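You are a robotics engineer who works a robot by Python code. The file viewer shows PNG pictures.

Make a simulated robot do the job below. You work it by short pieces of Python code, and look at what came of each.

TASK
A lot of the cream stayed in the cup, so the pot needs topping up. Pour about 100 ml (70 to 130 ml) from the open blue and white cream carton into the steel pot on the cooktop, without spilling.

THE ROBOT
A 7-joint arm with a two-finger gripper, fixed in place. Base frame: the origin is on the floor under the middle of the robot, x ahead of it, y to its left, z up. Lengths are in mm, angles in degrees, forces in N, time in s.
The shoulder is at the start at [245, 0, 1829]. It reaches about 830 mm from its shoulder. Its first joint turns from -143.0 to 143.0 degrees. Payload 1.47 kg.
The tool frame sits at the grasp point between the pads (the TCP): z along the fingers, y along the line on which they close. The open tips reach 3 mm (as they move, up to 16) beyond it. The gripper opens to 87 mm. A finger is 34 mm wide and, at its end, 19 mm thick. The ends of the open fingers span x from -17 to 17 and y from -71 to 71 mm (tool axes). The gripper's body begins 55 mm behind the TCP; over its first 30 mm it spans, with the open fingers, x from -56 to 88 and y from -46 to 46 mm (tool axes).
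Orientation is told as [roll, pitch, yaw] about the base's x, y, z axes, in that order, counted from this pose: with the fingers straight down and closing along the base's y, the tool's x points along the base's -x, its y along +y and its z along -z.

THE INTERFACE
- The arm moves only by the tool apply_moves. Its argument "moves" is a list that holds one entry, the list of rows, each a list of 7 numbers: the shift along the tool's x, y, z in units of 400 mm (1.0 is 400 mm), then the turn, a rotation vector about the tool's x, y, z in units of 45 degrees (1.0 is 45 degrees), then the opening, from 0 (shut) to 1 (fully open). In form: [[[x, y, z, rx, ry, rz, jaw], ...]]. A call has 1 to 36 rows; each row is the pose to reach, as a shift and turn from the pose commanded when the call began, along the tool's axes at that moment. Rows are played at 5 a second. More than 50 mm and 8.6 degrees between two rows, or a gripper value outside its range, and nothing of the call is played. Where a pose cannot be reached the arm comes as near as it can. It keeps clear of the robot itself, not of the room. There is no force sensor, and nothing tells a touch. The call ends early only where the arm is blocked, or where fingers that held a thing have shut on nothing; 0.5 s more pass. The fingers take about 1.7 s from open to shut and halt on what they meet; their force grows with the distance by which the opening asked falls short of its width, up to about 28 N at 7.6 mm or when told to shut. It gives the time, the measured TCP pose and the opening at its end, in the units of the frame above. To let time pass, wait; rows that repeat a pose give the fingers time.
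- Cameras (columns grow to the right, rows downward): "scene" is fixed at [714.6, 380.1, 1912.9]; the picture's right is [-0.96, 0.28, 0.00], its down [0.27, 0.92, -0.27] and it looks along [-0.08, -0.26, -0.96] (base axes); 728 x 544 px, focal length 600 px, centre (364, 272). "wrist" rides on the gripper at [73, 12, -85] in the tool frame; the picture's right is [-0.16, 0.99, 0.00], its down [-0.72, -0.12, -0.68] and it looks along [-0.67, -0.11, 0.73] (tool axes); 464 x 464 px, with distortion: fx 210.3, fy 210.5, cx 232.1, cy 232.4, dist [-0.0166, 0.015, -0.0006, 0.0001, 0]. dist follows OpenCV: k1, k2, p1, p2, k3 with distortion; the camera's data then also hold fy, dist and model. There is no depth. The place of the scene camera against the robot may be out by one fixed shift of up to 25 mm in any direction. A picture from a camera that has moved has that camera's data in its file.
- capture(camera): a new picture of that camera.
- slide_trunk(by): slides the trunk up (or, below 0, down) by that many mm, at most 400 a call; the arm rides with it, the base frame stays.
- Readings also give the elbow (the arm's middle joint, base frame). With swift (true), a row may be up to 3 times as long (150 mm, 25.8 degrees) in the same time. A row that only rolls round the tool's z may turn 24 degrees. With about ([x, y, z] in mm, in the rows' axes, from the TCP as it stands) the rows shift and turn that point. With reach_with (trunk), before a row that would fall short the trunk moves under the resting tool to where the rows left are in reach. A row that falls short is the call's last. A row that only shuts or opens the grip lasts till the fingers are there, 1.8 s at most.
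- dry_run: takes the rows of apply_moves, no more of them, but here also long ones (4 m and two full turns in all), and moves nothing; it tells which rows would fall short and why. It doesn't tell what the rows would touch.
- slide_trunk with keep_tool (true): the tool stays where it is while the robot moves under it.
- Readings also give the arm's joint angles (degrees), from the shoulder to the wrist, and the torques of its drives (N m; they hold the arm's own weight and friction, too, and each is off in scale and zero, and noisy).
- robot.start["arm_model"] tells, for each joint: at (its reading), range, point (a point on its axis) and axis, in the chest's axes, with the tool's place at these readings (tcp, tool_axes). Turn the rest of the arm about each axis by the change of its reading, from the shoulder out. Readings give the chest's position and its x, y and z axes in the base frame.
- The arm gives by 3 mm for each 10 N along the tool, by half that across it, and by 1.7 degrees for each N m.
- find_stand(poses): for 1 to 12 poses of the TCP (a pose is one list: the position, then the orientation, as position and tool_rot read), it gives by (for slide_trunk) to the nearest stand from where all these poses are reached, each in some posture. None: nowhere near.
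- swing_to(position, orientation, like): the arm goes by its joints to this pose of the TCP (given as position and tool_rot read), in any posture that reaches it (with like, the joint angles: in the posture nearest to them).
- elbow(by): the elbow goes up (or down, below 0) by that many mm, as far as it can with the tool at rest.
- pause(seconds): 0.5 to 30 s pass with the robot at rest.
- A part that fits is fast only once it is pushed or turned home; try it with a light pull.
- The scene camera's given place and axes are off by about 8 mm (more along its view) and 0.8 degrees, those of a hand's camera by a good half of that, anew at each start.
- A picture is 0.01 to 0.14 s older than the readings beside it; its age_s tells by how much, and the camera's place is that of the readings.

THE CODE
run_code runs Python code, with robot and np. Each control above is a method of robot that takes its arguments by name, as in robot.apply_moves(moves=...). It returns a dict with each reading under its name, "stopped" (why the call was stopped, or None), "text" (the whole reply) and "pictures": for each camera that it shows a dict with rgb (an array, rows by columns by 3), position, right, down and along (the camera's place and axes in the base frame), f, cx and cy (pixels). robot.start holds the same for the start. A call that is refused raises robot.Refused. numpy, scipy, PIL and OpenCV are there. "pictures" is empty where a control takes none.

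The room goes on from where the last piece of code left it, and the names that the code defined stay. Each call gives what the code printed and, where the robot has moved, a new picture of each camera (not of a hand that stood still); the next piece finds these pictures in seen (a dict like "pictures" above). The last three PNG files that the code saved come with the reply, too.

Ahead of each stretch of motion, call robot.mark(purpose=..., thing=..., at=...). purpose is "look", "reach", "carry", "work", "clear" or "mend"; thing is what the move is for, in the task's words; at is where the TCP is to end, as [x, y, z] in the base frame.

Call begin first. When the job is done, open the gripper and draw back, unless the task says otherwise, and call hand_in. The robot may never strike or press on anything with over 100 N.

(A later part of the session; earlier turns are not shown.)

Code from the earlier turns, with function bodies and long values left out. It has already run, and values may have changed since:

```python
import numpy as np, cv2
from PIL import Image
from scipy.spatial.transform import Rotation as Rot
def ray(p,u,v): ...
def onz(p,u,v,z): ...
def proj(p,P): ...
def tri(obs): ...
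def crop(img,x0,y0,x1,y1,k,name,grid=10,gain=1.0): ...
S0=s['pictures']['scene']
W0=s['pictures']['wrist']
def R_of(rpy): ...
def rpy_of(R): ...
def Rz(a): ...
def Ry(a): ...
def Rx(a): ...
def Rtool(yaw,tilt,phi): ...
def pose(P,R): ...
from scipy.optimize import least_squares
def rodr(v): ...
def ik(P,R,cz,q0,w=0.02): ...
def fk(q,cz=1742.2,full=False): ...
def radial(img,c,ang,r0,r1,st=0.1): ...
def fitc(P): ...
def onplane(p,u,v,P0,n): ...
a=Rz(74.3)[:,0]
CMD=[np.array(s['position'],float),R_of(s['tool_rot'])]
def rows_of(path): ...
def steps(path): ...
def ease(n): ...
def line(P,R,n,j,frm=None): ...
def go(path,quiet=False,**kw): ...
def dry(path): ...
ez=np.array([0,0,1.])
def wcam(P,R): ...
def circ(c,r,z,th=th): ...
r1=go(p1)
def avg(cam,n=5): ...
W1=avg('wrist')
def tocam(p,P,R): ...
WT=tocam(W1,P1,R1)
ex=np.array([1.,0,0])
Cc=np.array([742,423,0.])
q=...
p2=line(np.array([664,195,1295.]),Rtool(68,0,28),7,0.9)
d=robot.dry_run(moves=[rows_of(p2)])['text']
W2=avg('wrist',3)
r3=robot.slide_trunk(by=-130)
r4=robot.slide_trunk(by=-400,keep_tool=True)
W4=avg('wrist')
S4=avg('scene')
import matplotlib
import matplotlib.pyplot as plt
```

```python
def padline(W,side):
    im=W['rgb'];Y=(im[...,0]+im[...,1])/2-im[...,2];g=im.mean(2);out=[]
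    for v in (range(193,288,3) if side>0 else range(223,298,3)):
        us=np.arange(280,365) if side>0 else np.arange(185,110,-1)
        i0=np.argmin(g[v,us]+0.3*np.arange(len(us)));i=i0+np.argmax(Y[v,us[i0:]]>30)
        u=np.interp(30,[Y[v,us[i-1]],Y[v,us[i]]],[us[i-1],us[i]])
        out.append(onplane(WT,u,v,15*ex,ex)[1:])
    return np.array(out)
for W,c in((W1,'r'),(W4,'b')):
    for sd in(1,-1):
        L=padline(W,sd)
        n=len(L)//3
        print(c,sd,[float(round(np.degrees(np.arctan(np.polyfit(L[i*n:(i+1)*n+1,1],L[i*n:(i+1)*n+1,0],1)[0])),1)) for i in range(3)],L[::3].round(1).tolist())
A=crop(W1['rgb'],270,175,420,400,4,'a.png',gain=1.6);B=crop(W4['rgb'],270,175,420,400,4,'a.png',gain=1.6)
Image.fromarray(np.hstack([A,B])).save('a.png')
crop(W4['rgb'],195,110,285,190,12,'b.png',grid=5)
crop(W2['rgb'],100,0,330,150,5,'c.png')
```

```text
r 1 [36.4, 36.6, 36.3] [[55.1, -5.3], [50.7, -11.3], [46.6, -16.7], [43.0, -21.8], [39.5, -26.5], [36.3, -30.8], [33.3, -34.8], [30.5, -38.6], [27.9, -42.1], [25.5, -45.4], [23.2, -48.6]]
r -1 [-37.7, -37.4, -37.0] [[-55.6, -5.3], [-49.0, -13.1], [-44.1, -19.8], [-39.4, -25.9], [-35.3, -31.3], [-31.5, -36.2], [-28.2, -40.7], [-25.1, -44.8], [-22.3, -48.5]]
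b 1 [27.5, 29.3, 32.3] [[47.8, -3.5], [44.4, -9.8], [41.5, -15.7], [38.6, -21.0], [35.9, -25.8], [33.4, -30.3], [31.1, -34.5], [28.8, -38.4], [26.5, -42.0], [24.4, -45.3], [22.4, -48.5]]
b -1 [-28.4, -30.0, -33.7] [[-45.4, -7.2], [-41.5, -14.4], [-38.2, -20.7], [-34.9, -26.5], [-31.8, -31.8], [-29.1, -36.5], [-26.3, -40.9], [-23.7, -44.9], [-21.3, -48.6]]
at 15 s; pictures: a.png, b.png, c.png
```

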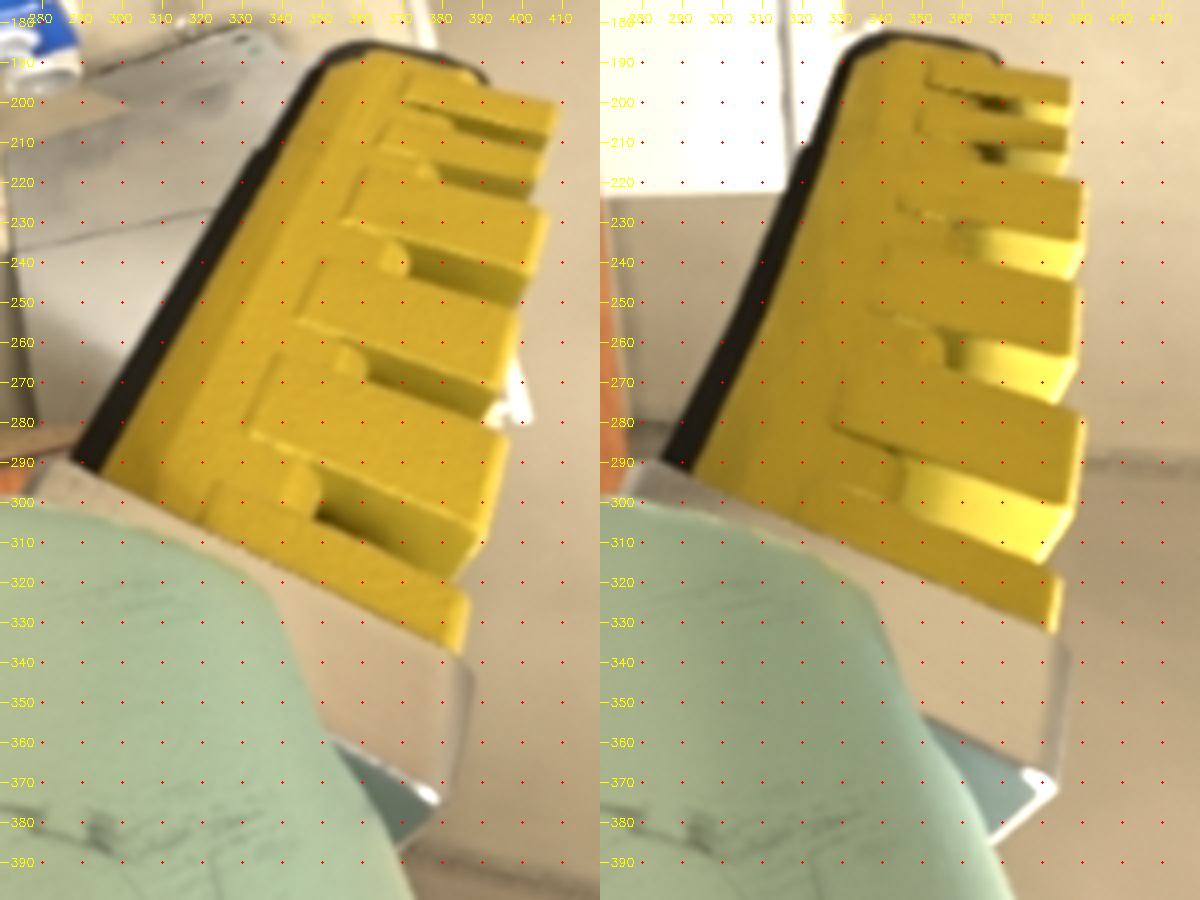

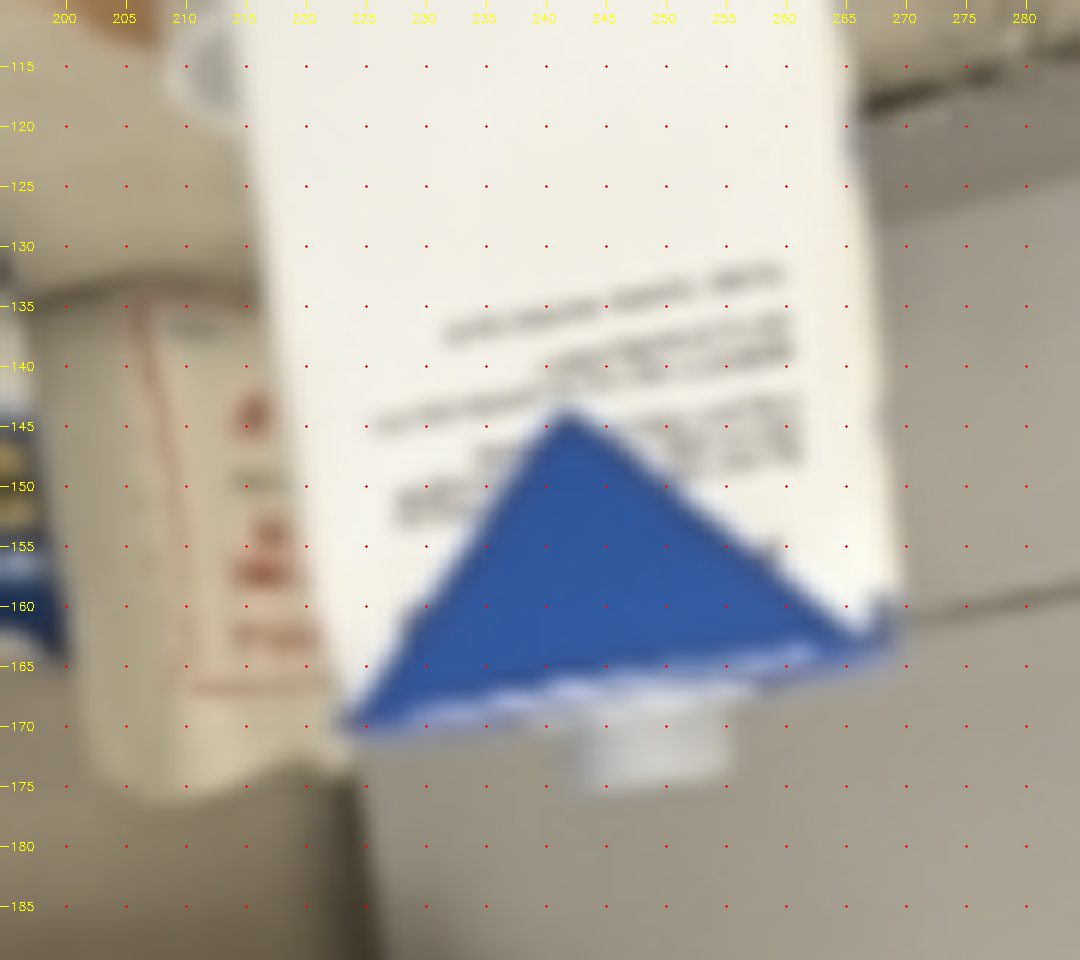

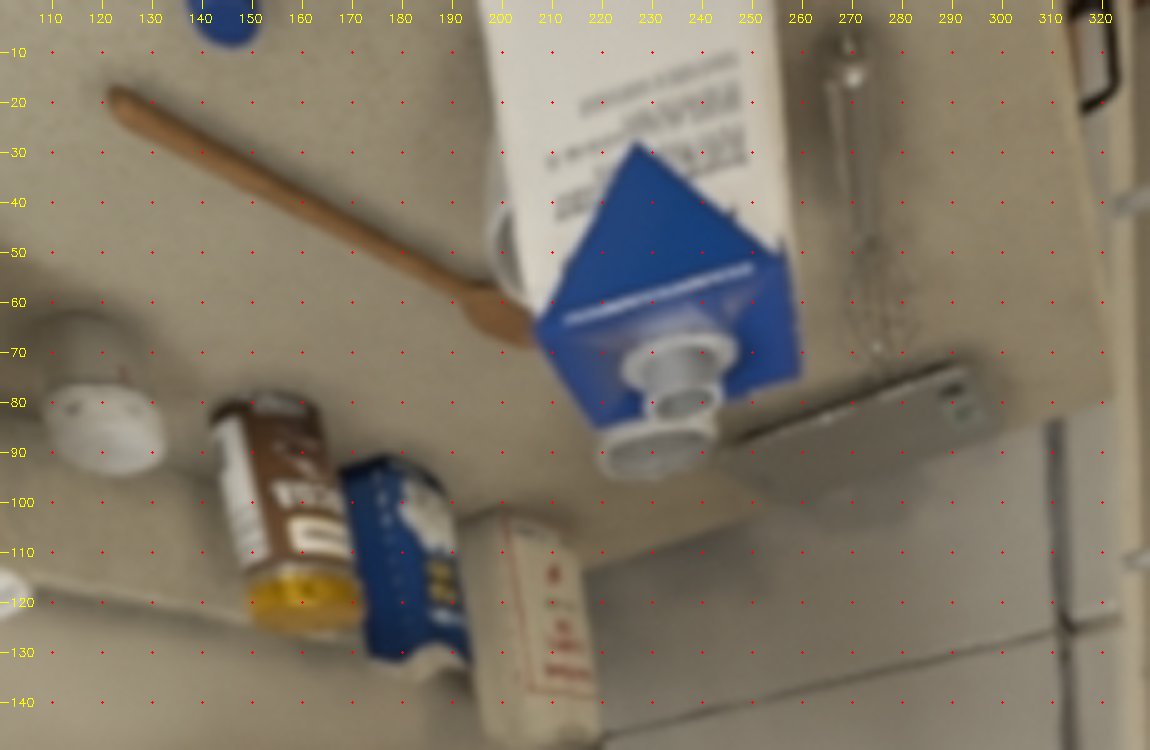

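```python
obs={'nearR':[(W1,252,183.5),(W2,206.5,65.5),(W4,222.3,170),(S0,326.7,454.2)],
'nearL':[(W1,282.5,174.5),(W2,256.5,50.5),(W4,269.5,163),(S0,379.5,453.2)],
'farL':[(W1,289.5,185.5),(W2,260,74.5),(S0,380.8,511.5)],
'farR':[(W1,262,193.5),(W2,219.5,86),(S0,326.7,511.7)],
'spout':[(W1,272.5,191.5),(W2,236.3,79.5),(W4,249.2,175),(S0,353.5,483)],
'apex':[(W1,264.8,165),(W2,227,27.5),(W4,241.7,143)],
'cap':[(W0,424.3,258.5),(W1,223,154.3),(W4,161.5,79.5)]}
for k,o in obs.items():
    X,e=tri(o);X2,e2=tri([x for x in o if 'dist' in x[0]]);print(k,X.round(1),e,'wrist only',X2.round(1),e2)
def overlay(p,pts,x0,y0,x1,y1,k,name,gain=1.2):
    A=crop(p['rgb'],x0,y0,x1,y1,k,name,grid=0,gain=gain)
    for u,v in proj(p,pts):
        if abs(u)<3000 and abs(v)<3000: cv2.circle(A,(int((u-x0+.5)*k),int((v-y0+.5)*k)),2,(255,0,0),-1)
    Image.fromarray(A).save(name);return A
hpx=[(335,382),(337,397),(334,409),(325,420),(314,426),(303,428),(290,426),(280,420),(273,408)]
H=np.array([onz(S0,*p,992) for p in hpx]);print(H.round())
pts=np.r_[circ((787.5,208),83,1020),H]
overlay(W4,pts,0,0,230,120,5,'a.png')
P4=np.array(r4['position']);R4=R_of(r4['tool_rot'])
tp=[(-15,sd*y,z) for sd in(1,-1) for y,z in [(47.5,-3.5),(38.4,-21),(21.8,-48.5)]]+[(0,0,-182),(0,0,-122),(-56,0,-55)]
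overlay(S4,P4+np.array(tp)@R4.T,290,110,440,320,5,'b.png')
```

```text
nearR [ 764.8  380.5 1125.6] [2.0, 0.8, 1.5, 1.5] wrist only [ 762.4  375.4 1127.3] [0.9, 1.3, 0.4]
nearL [ 700.6  397.9 1125.2] [2.9, 0.7, 2.5, 1.6] wrist only [ 698.   389.1 1127.9] [1.2, 0.7, 1.5]
farL [ 719.2  465.  1123.1] [1.7, 0.8, 1.2] wrist only [ 714.2  449.2 1129.5] [0.7, 0.7]
farR [ 782.5  446.3 1125.7] [1.9, 1.1, 0.8] wrist only [ 766.6  415.9 1138.5] [0.4, 0.4]
spout [ 741.6  422.4 1138.5] [2.0, 2.2, 1.0, 1.4] wrist only [ 740.1  417.9 1139.7] [2.0, 1.6, 0.8]
apex [ 730.7  382.7 1096.1] [0.9, 1.1, 0.2] wrist only [ 730.7  382.7 1096.1] [0.9, 1.1, 0.2]
cap [951.6 511.4 911.6] [5.0, 1.5, 3.6] wrist only [951.6 511.4 911.6] [5.0, 1.5, 3.6]
[[732. 284. 992.]
 [735. 307. 992.]
 [745. 323. 992.]
 [762. 334. 992.]
 [780. 338. 992.]
 [796. 336. 992.]
 [814. 328. 992.]
 [826. 315. 992.]
 [832. 295. 992.]]
at 15 s; pictures: a.png, b.png
```

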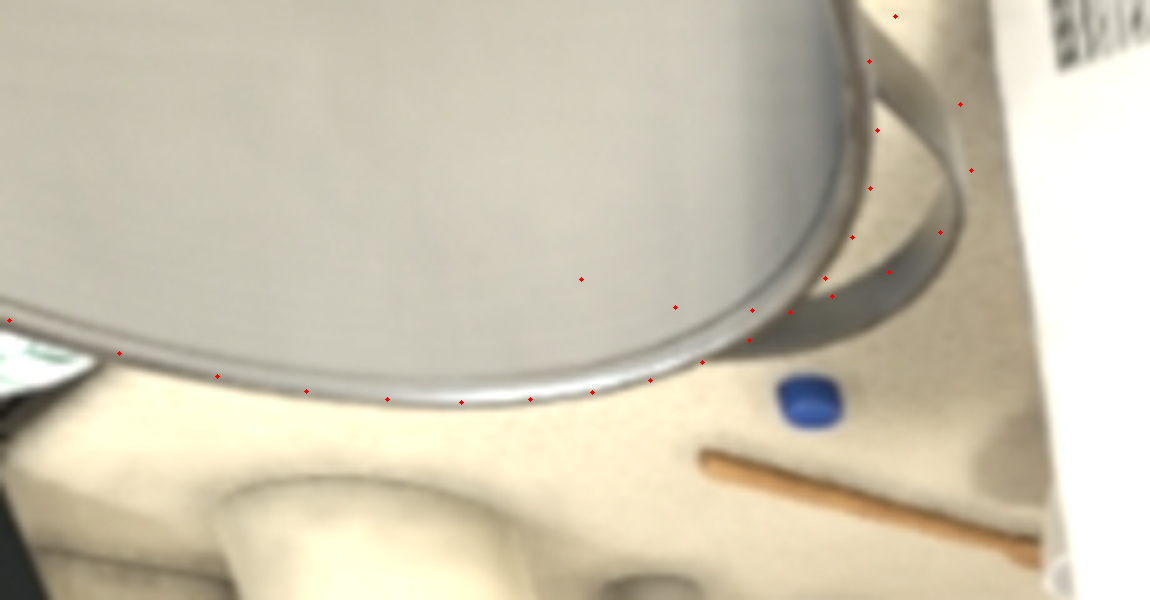

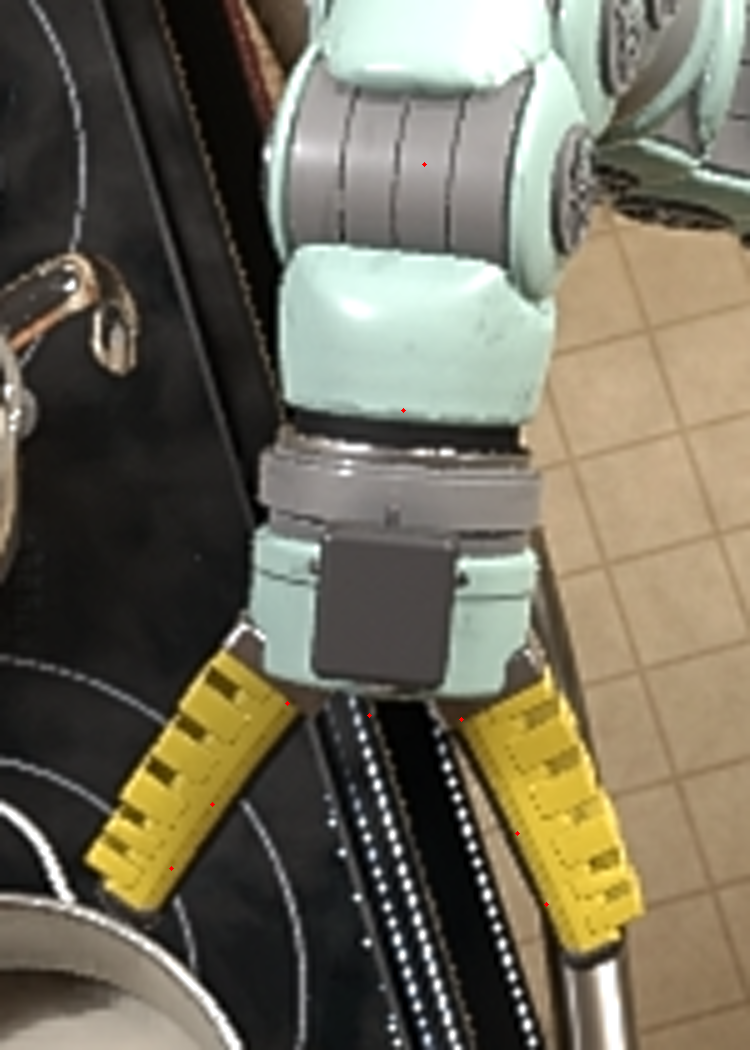

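```python
CMD[0]=CMD[0]-130*ez
Cc=np.array([741,419.5,0.]);POT=np.array([787.5,208.]);ZR=1020
H=np.array([onz(S0,*p,1002) for p in hpx]);H=np.vstack([H[i]+(H[i+1]-H[i])*t for i in range(len(H)-1) for t in(0,.33,.66)])
POTP=np.vstack([circ(POT,86,z,np.linspace(0,2*np.pi,120)) for z in np.arange(1021,910,-10)]+[H,H-12*ez])
def hand_clear(P,R):
    L=(POTP-P)@R
    cam=(np.linalg.norm(L-[73,12,-85],axis=1)-16).min()
    def boxd(lo,hi): return np.linalg.norm(np.maximum(0,np.maximum(np.array(lo)-L,L-np.array(hi))),axis=1).min()
    body=np.hypot(np.maximum(0,np.hypot(L[:,0],L[:,1])-42),np.maximum(0,np.maximum(L[:,2]+55,-215-L[:,2]))).min()
    return dict(cam=int(cam),fing=int(boxd((-17,-66,-65),(17,66,14))),body=int(body),block=int(boxd((-56,-18,-105),(0,18,-55))))
p3=line(Cc-63*a+1088*ez,Rtool(74.3,0,5),11,0.9)
for P,R,j in p3[4:]+[(Cc-26*a+1058*ez,Rtool(74.3,0,5),1)]: print(P.round(),hand_clear(P,R))
d=robot.dry_run(moves=[rows_of(p3)])['text'];print(steps(p3),d)
assert d.startswith('every')
robot.mark(purpose='reach',thing='blue and white cream carton',at=[734,394,1058])
r5=go(p3)
W5=avg('wrist');S5=avg('scene')
crop(S5['rgb'],280,290,440,530,5,'a.png',gain=1.2)
crop(W5['rgb'],40,0,440,360,3,'b.png',grid=20,gain=1.1)
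```

```text
[ 690.  265. 1132.] {'cam': 76, 'fing': 90, 'body': 92, 'block': 128}
[ 698.  289. 1121.] {'cam': 53, 'fing': 79, 'body': 76, 'block': 114}
[ 706.  311. 1111.] {'cam': 35, 'fing': 70, 'body': 62, 'block': 100}
[ 714.  331. 1101.] {'cam': 22, 'fing': 65, 'body': 51, 'block': 89}
[ 719.  346. 1094.] {'cam': 17, 'fing': 59, 'body': 43, 'block': 81}
[ 723.  356. 1090.] {'cam': 17, 'fing': 55, 'body': 38, 'block': 76}
[ 724.  359. 1088.] {'cam': 17, 'fing': 54, 'body': 36, 'block': 74}
[ 734.  394. 1058.] {'cam': 21, 'fing': 32, 'body': 10, 'block': 49}
(np.float64(27.140832562837417), np.float64(3.3922182203238984)) every row is in reach
time_s: 17.4
position: [723.0, 358.7, 1087.5]
tool_rot: [1.4, -85.1, 73.0]
opening: 79.7
joint angles: [-26.2, 19.0, 6.8, 14.2, 77.9, -20.7, -59.1]
joint torques: [0.48, 14.46, 0.17, 3.92, 1.48, 0.54, -0.03]
elbow: [529.9, 89.4, 1046.3]
joints allow a turn about the tool's z of: [290.0, -110.0]
trunk travel left (down, up): [-589.0, 651.0]
chest position: [0.0, 0.0, 1213.0]
chest axes: [[1.0, 0.0, -0.0001], [0.0, 1.0, 0.0], [0.0001, 0.0, 1.0]] 
stopped: None 
cmd [ 724.   358.9 1088. ] [ -0.  -85.   74.3]
at 17 s; pictures: scene, wrist, a.png, b.png
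```

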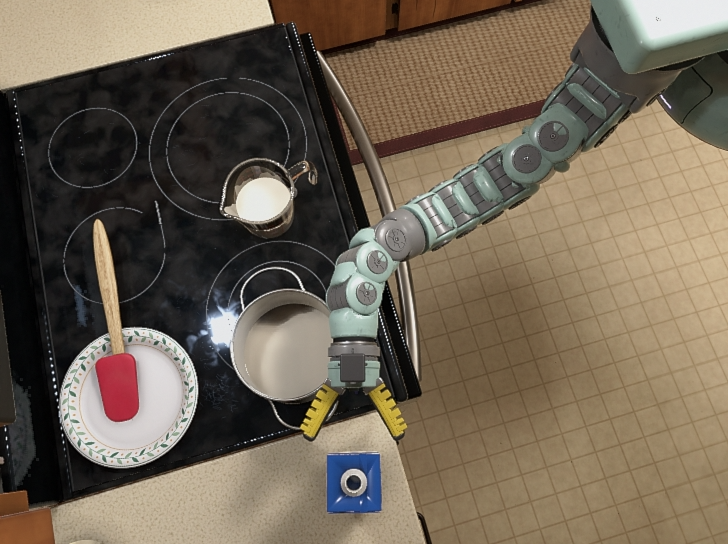

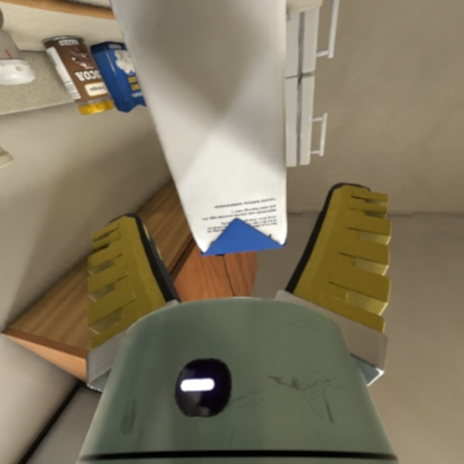

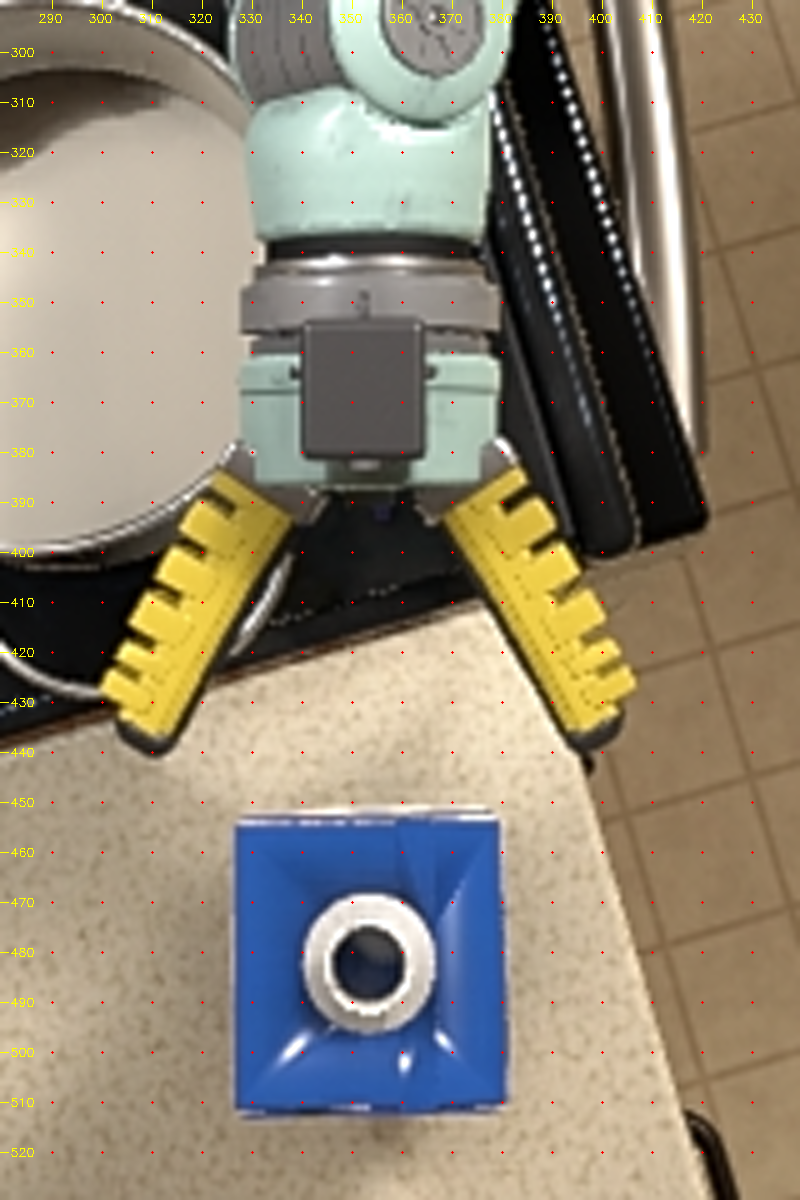

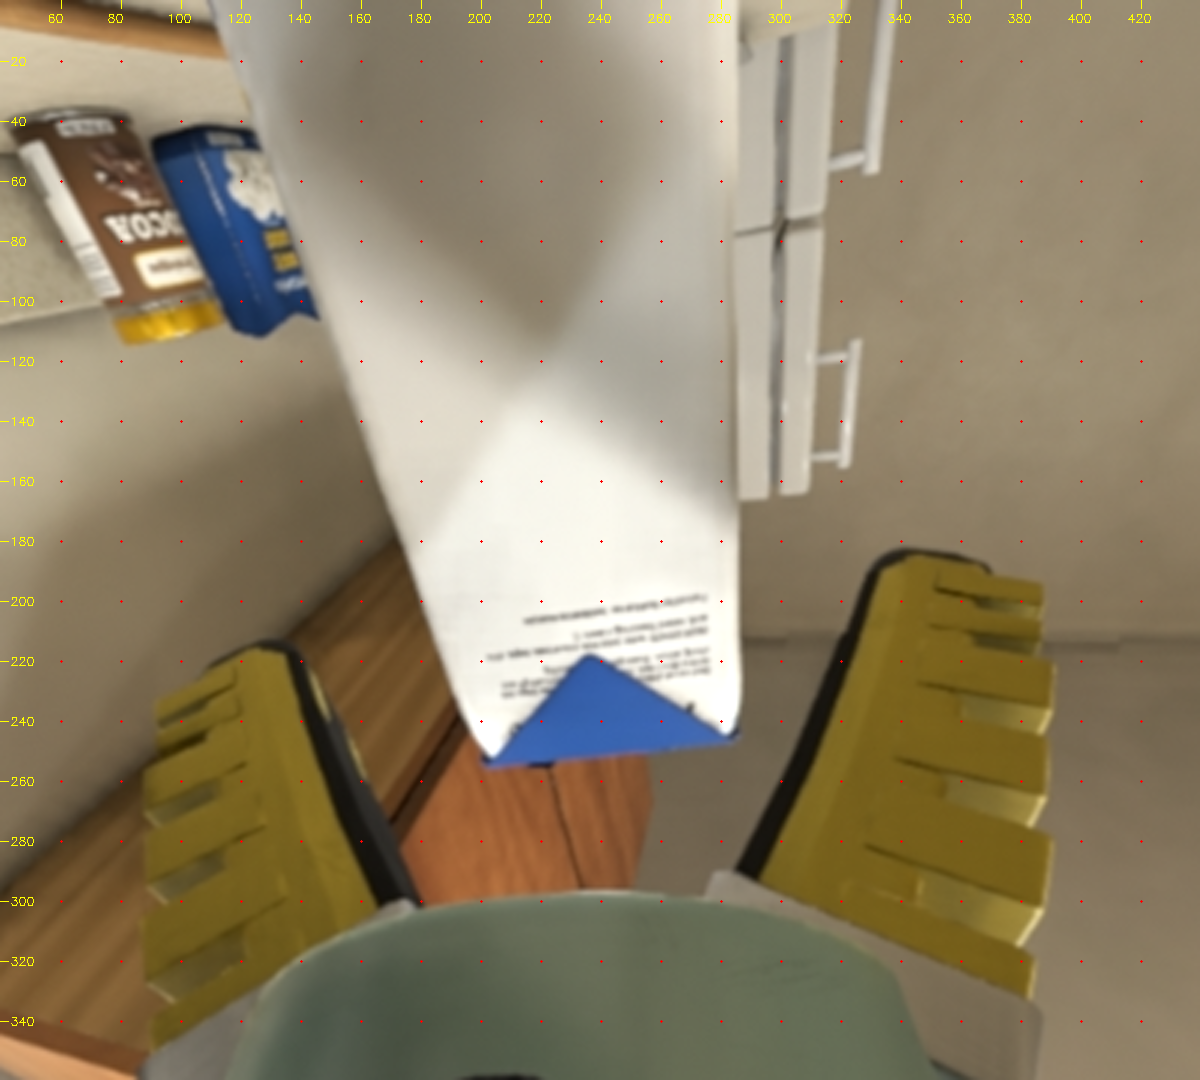

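```python
P5=np.array(r5['position']);R5=R_of(r5['tool_rot'])
print(proj(S5,P5-15*R5[:,0]))
print(tri(obs['nearR'][:3]+[(W5,200.5,255)]),tri(obs['nearL'][:3]+[(W5,286,246)]),tri(obs['apex']+[(W5,236,217)]))
PG=Cc-32*a+1058*ez;RGp=Rtool(74.3,0,5)
robot.mark(purpose='reach',thing='blue and white cream carton',at=[float(x) for x in PG])
r6=go(line(PG,RGp,5,0.9))
W6=avg('wrist');S6=avg('scene')
crop(S6['rgb'],290,390,420,530,7,'a.png',gain=1.2)
```

```text
[[353.21996985 428.04448708]]
(array([ 760.89055442,  373.2380056 , 1128.16191744]), [0.9, 1.3, 1.1, 0.7]) (array([ 697.96647511,  389.55745486, 1127.74598674]), [1.4, 0.8, 1.3, 0.5]) (array([ 729.59762803,  380.94539207, 1096.93057679]), [0.9, 1.1, 0.9, 0.8])
time_s: 18.8
position: [731.2, 390.0, 1056.2]
tool_rot: [1.4, -85.1, 73.1]
opening: 79.7
joint angles: [-25.3, 20.6, 2.9, 10.0, 78.5, -18.6, -72.1]
joint torques: [-0.16, 14.8, 0.18, 3.8, 1.39, 0.31, 0.04]
elbow: [533.6, 111.7, 1046.3]
joints allow a turn about the tool's z of: [300.0, -100.0]
trunk travel left (down, up): [-589.0, 651.0]
chest position: [0.0, 0.0, 1213.0]
chest axes: [[1.0, 0.0, -0.0001], [0.0, 1.0, 0.0], [0.0001, 0.0, 1.0]] 
stopped: None 
cmd [ 732.3  388.7 1058. ] [  0.  -85.   74.3]
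at 19 s; pictures: scene, wrist, a.png
```

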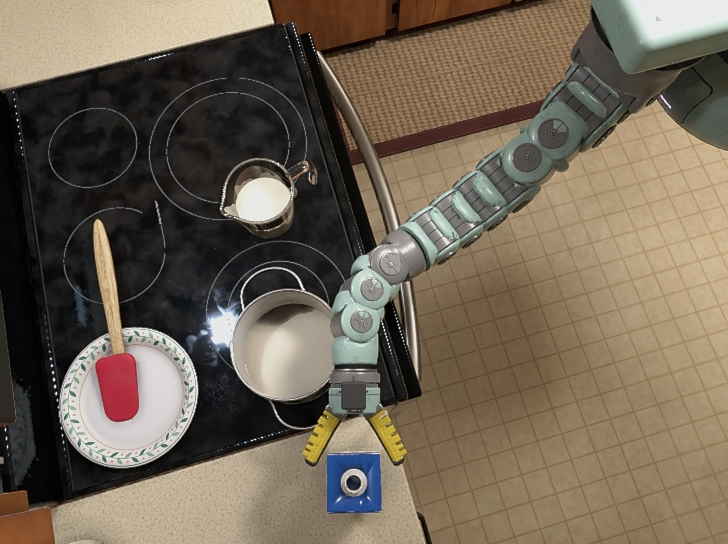

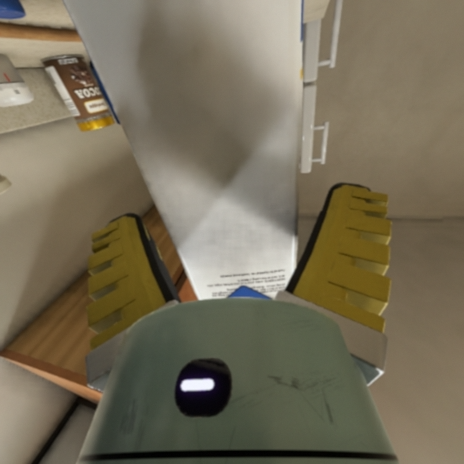

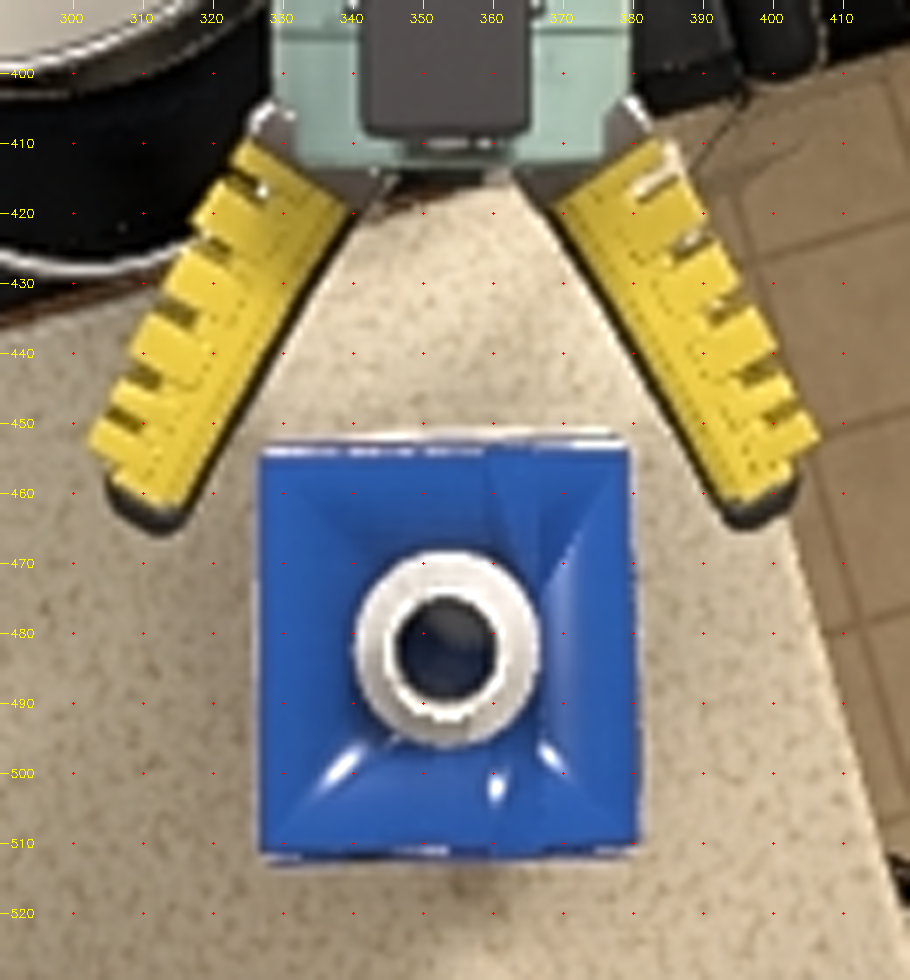

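```python
r7=go([(PG,RGp,0.0)])
W7=avg('wrist');S7=avg('scene')
crop(S7['rgb'],290,390,420,530,7,'a.png',gain=1.2)
crop(W7['rgb'],60,120,420,380,3,'b.png',grid=20,gain=1.3)
```

```text
time_s: 21.0
position: [731.8, 389.3, 1057.6]
tool_rot: [0.6, -84.8, 73.9]
opening: 52.5
joint angles: [-25.2, 20.6, 3.0, 10.0, 78.2, -18.8, -71.7]
joint torques: [0.09, 9.93, 0.18, -0.12, 0.87, 0.23, -0.03]
elbow: [535.5, 113.8, 1048.5]
joints allow a turn about the tool's z of: [300.0, -100.0]
trunk travel left (down, up): [-589.0, 651.0]
chest position: [0.2, 0.0, 1213.0]
chest axes: [[1.0, 0.0, 0.0002], [0.0, 1.0, 0.0], [-0.0002, 0.0, 1.0]] 
stopped: None 
cmd [ 732.3  388.7 1058. ] [  0.  -85.   74.3]
at 21 s; pictures: scene, wrist, a.png, b.png
```

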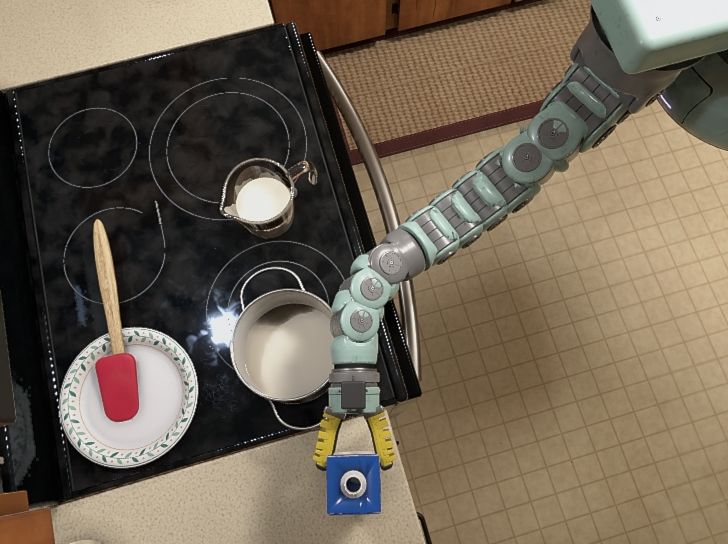

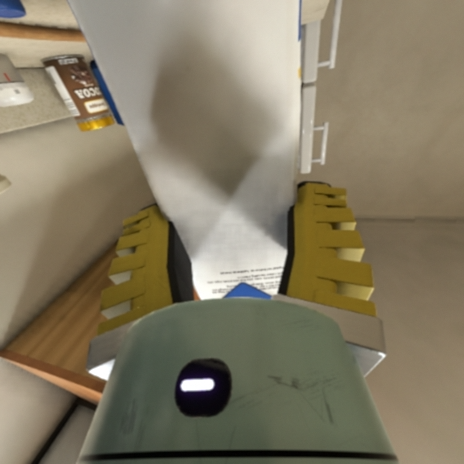

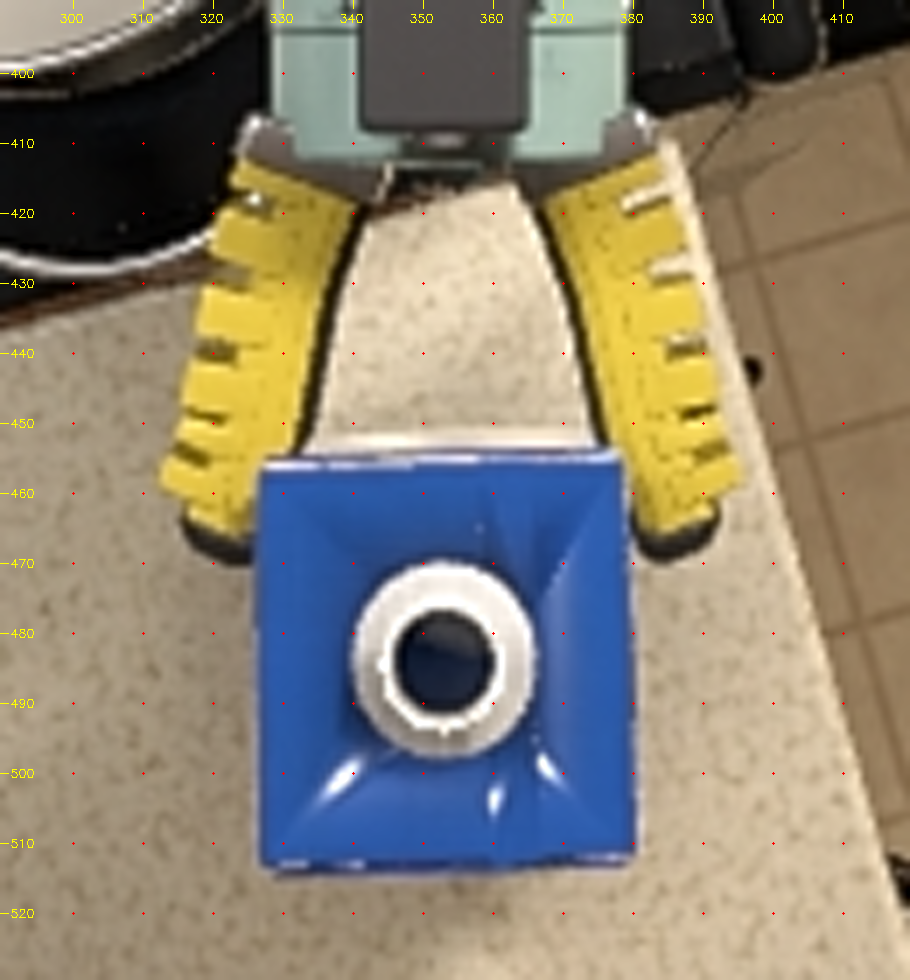

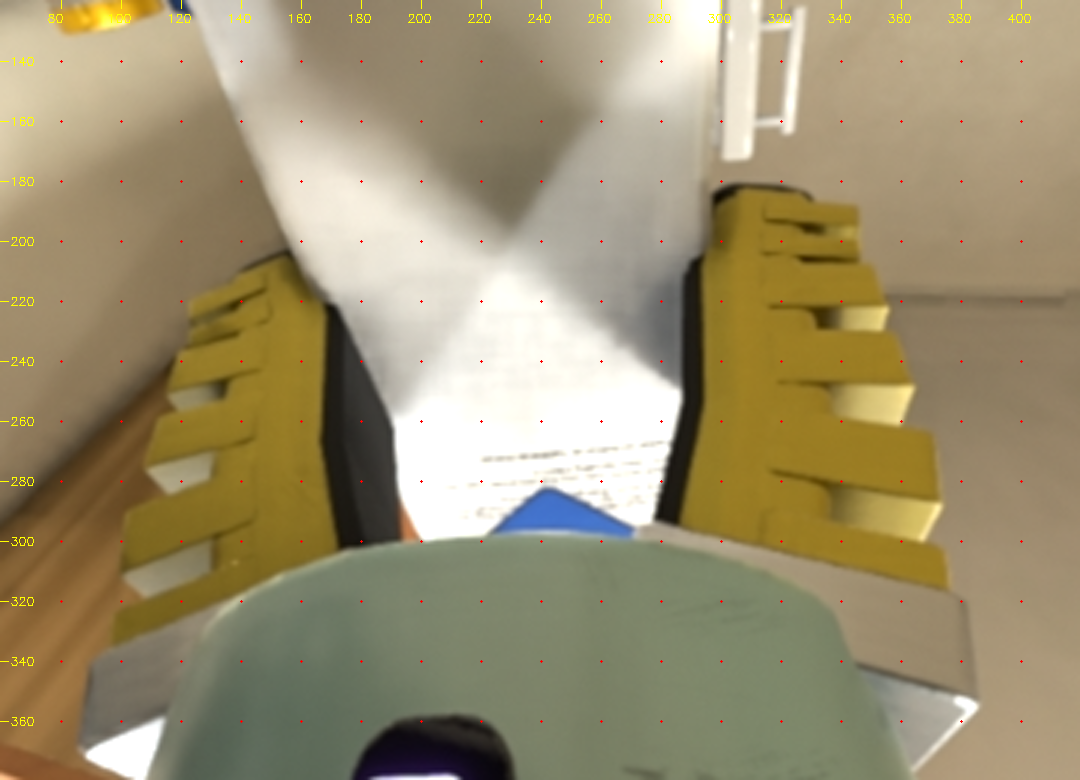

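```python
robot.mark(purpose='carry',thing='blue and white cream carton',at=[float(x) for x in PG+14*ez])
r8=go(line(PG+14*ez,RGp,4,0.0))
W8=avg('wrist');S8=avg('scene')
A=crop(S7['rgb'],290,390,420,530,5,'a.png',gain=1.2);B=crop(S8['rgb'],290,390,420,530,5,'a.png',gain=1.2)
Image.fromarray(np.hstack([A,B])).save('a.png')
crop(W8['rgb'],60,120,420,380,3,'b.png',grid=20,gain=1.1)
```

```text
time_s: 22.7
position: [731.7, 388.8, 1071.6]
tool_rot: [-1.3, -85.0, 75.6]
opening: 0.0
joint angles: [-25.9, 20.8, 3.5, 10.7, 76.9, -19.0, -68.4]
joint torques: [0.12, 14.59, -0.3, 3.16, 1.4, 0.49, -0.04]
elbow: [534.5, 112.2, 1053.5]
joints allow a turn about the tool's z of: [300.0, -100.0]
trunk travel left (down, up): [-588.0, 652.0]
chest position: [0.1, 0.0, 1213.0]
chest axes: [[1.0, 0.0, 0.0], [0.0, 1.0, -0.0001], [0.0, 0.0001, 1.0]]
stopped in row 4: the held thing left the tool; the commanded pose is now the measured one 
stopped: stopped in row 4: the held thing left the tool; the commanded pose is now the measured one 
cmd [ 732.3  388.7 1072. ] [  0.  -85.   74.3]
at 23 s; pictures: scene, wrist, a.png, b.png
```

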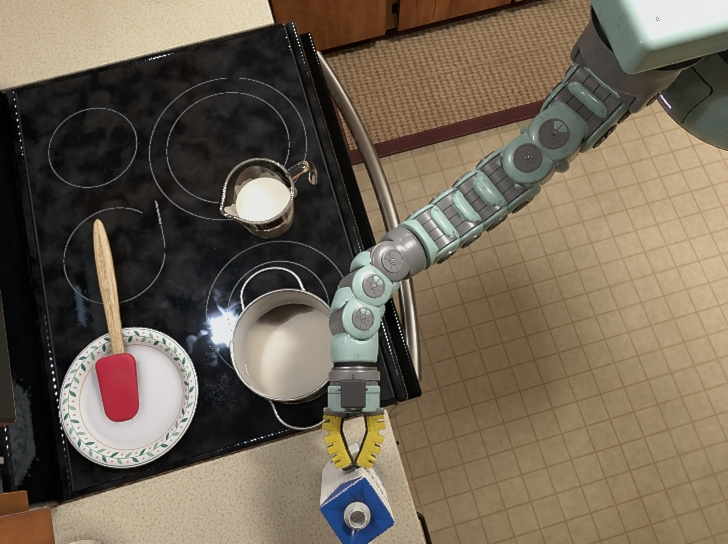

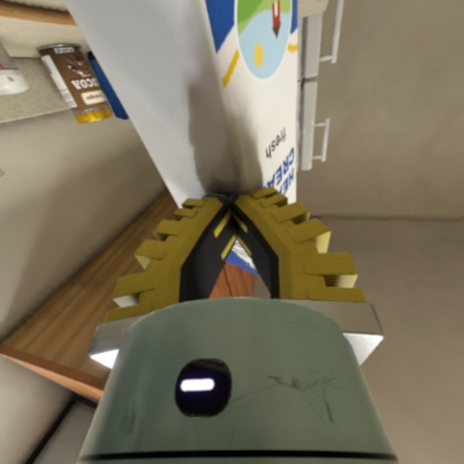

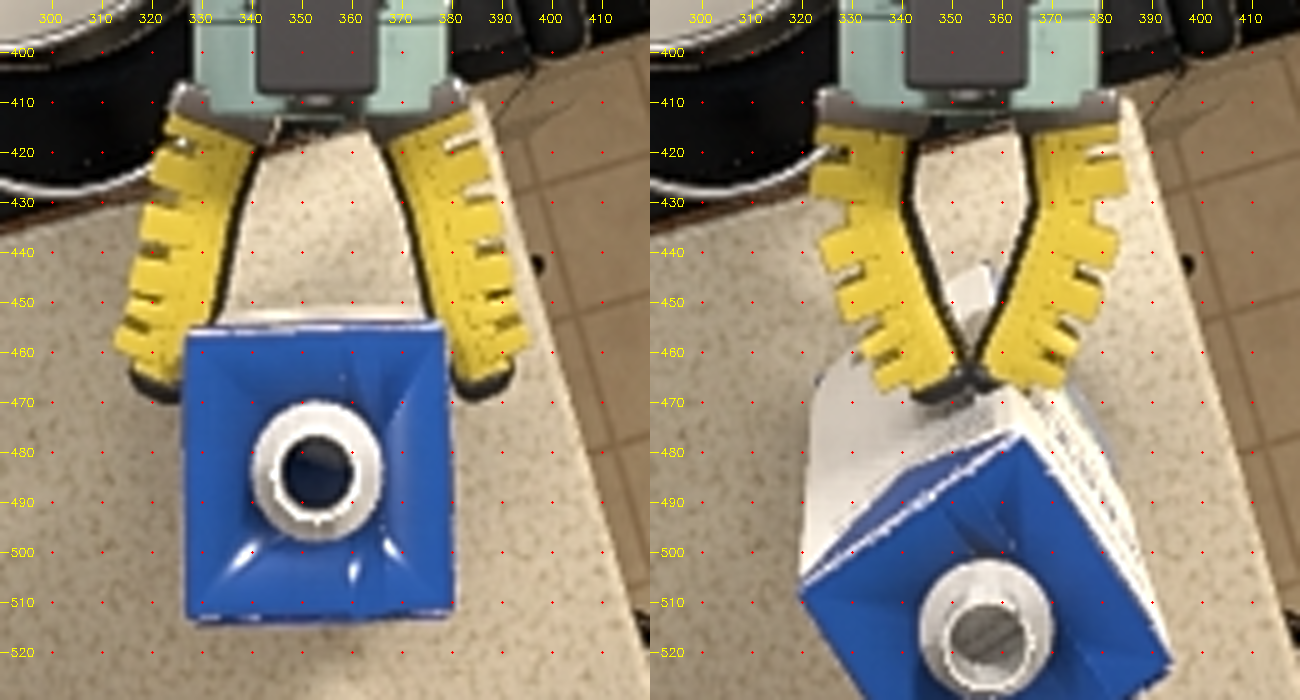

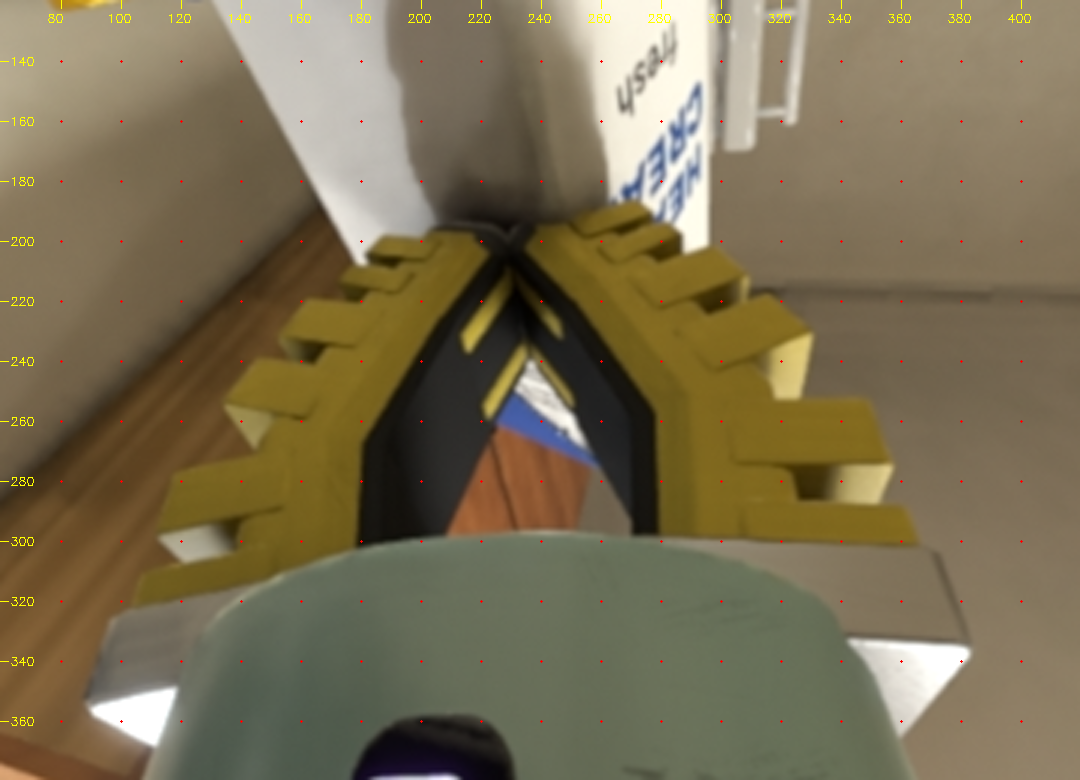

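```python
CMD[0]=np.array(r8['position'],float);CMD[1]=R_of(r8['tool_rot'])
S9=avg('scene');W9=avg('wrist')
print(abs(S9['rgb']-S8['rgb'])[440:544,300:420].mean(),abs(S9['rgb']-S8['rgb'])[440:544,300:420].max())
crop(S9['rgb'],300,425,415,544,9,'a.png',gain=1.2)
crop(W9['rgb'],60,0,360,300,4,'b.png',grid=20,gain=1.1)
def cpts(x,L): return Rot.from_rotvec(x[3:]).apply(np.array(L,float))+x[:3]
L=[(-33.5,-33.5,215),(-33.5,33.5,215),(33.5,33.5,215),(0,0,229),(-33,-33,0),(-33,33,0)]
px=[(319.5,508),(363.5,475.5),(394,522),(357,517),(322.5,466),(357.5,441.5)]
B4=[(i*33,j*33,0) for i in(-1,1) for j in(-1,1)]
f=lambda x:np.r_[(proj(S9,cpts(x,L))-px).ravel(),cpts(x,B4)[:,2].min()-910]
r=least_squares(f,[742,423,918,0,0,np.radians(110)]);print(r.x.round(2),r.fun.round(1))
Rc=Rot.from_rotvec(r.x[3:]).as_matrix();print('tilt',np.degrees(np.arccos(Rc[2,2])),'toward',np.degrees(np.arctan2(Rc[1,2],Rc[0,2])),'yaw',np.degrees(np.arctan2(Rc[1,0],Rc[0,0])));print(cpts(r.x,B4).round(1))
```

```text
0.38239850427350425 2.0
[ 7.4595e+02  4.1818e+02  9.1809e+02 -1.3000e-01  1.9000e-01  1.8800e+00] [-1.1 -0.5  0.4 -0.2  0.7 -0.5  0.   1.2  0.1 -0.  -0.1  0.1 -0.1]
tilt 11.160206241081477 toward 87.98695449722491 yaw 108.34280215592524
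[[787.5 397.4 921.9]
 [724.8 377.4 926.3]
 [767.1 459.  909.9]
 [704.4 439.  914.3]]
at 23 s; pictures: a.png, b.png
```

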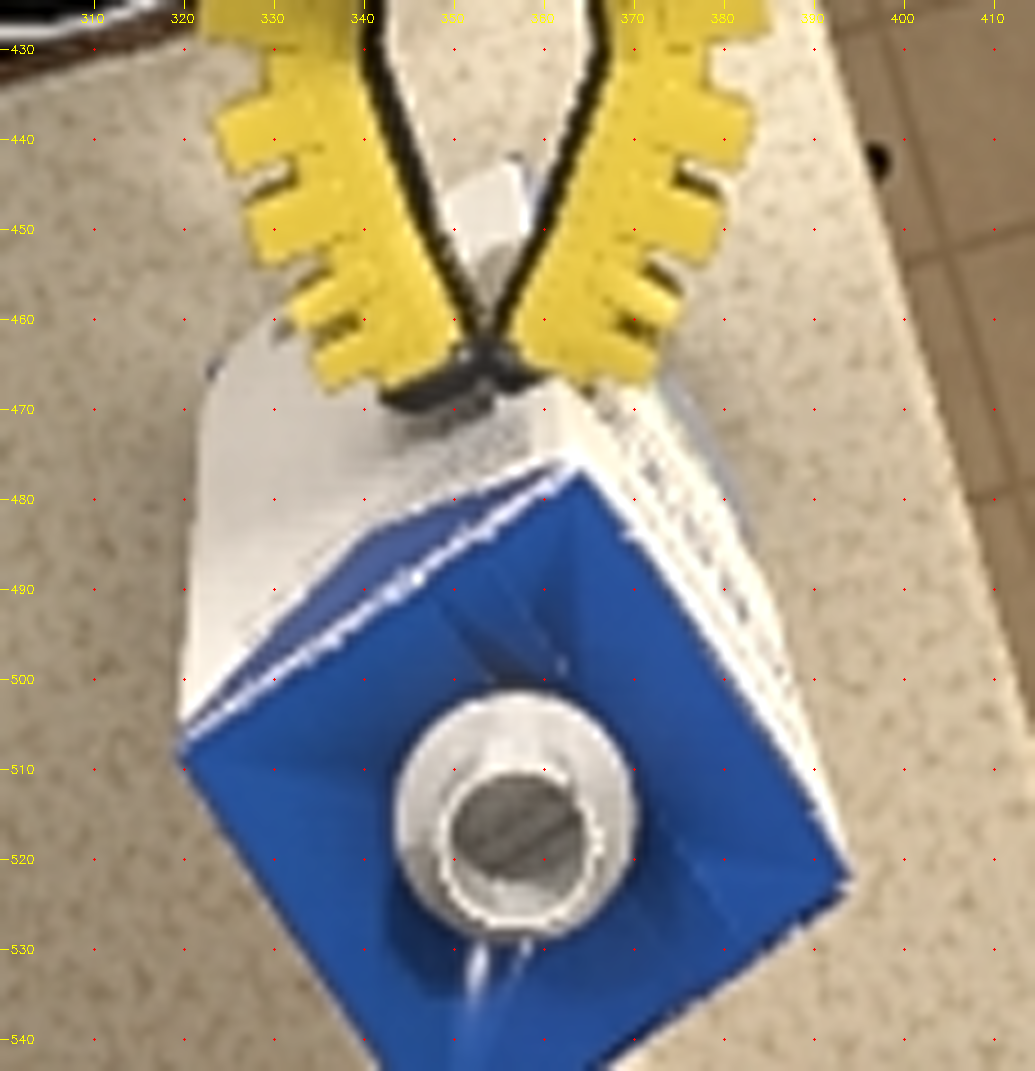

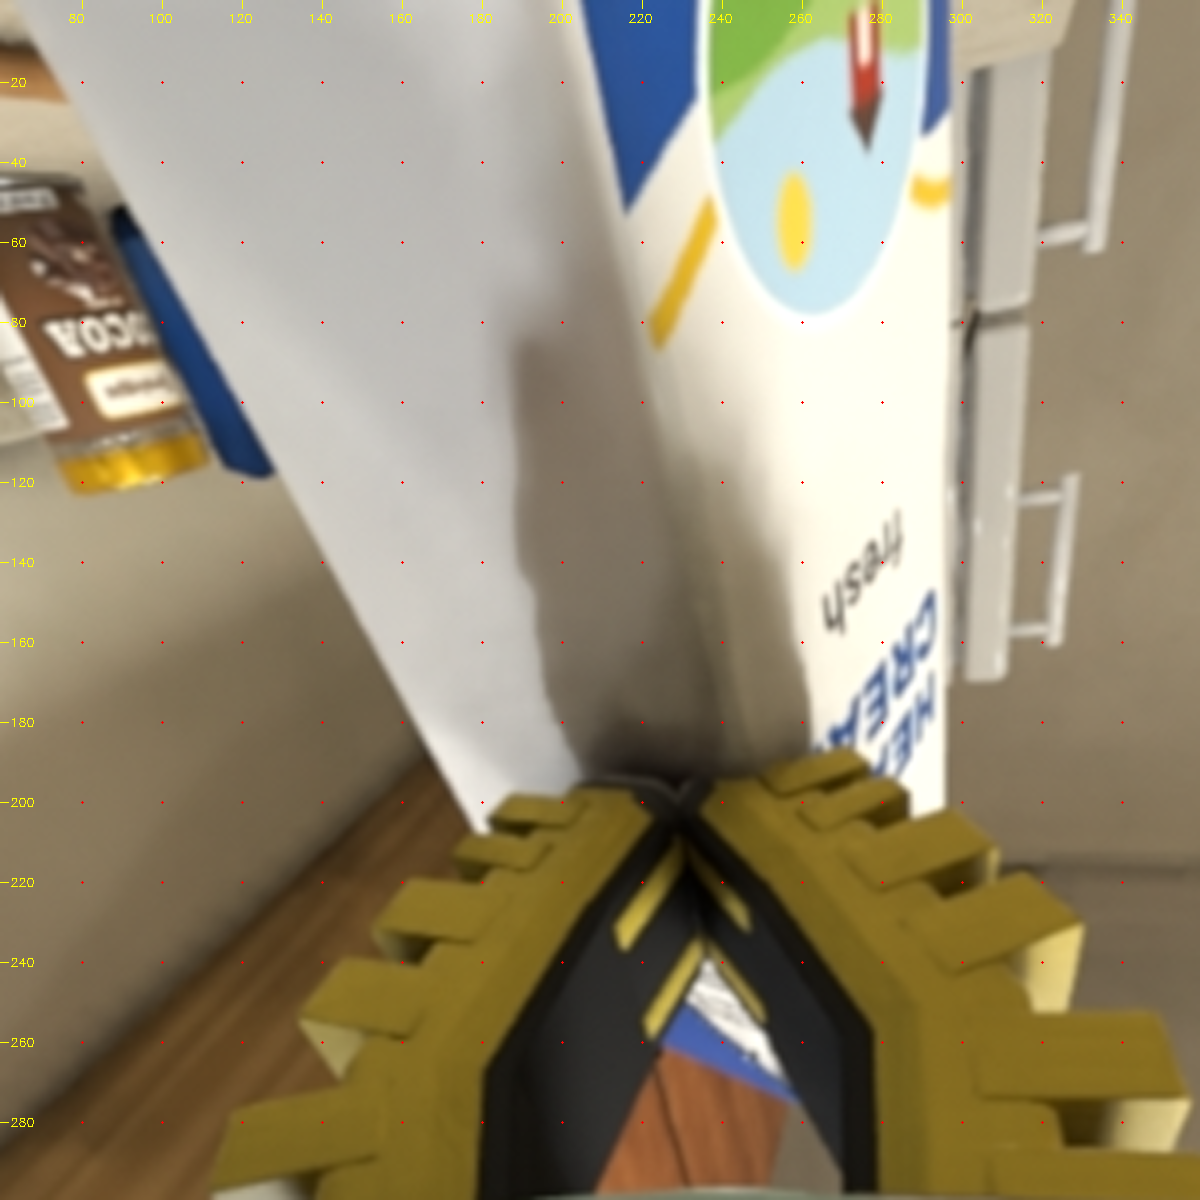

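```python
Pb=CMD[0]-40*a+4*ez
print(hand_clear(Pb,RGp))
robot.mark(purpose='mend',thing='blue and white cream carton',at=[float(x) for x in Pb])
r9=go(line(Pb,RGp,18,0.0))
S9=avg('scene');W9=avg('wrist')
crop(S9['rgb'],300,410,415,544,8,'a.png',gain=1.2)
crop(W9['rgb'],60,0,360,300,4,'b.png',grid=20,gain=1.1)
```

```text
{'cam': 16, 'fing': 40, 'body': 23, 'block': 61}
time_s: 26.4
position: [721.8, 349.9, 1076.0]
tool_rot: [-1.5, -85.1, 75.9]
opening: 0.0
joint angles: [-23.7, 18.1, 5.7, 14.8, 77.4, -20.8, -59.8]
joint torques: [0.2, 14.37, -0.34, 3.43, 1.47, 0.51, -0.05]
elbow: [528.0, 81.7, 1035.4]
joints allow a turn about the tool's z of: [290.0, -110.0]
trunk travel left (down, up): [-588.0, 652.0]
chest position: [0.1, 0.0, 1213.0]
chest axes: [[1.0, 0.0, 0.0], [0.0, 1.0, 0.0], [0.0, 0.0, 1.0]] 
stopped: None 
cmd [ 720.9  350.3 1075.6] [  0.  -85.   74.3]
at 26 s; pictures: scene, wrist, a.png, b.png
```

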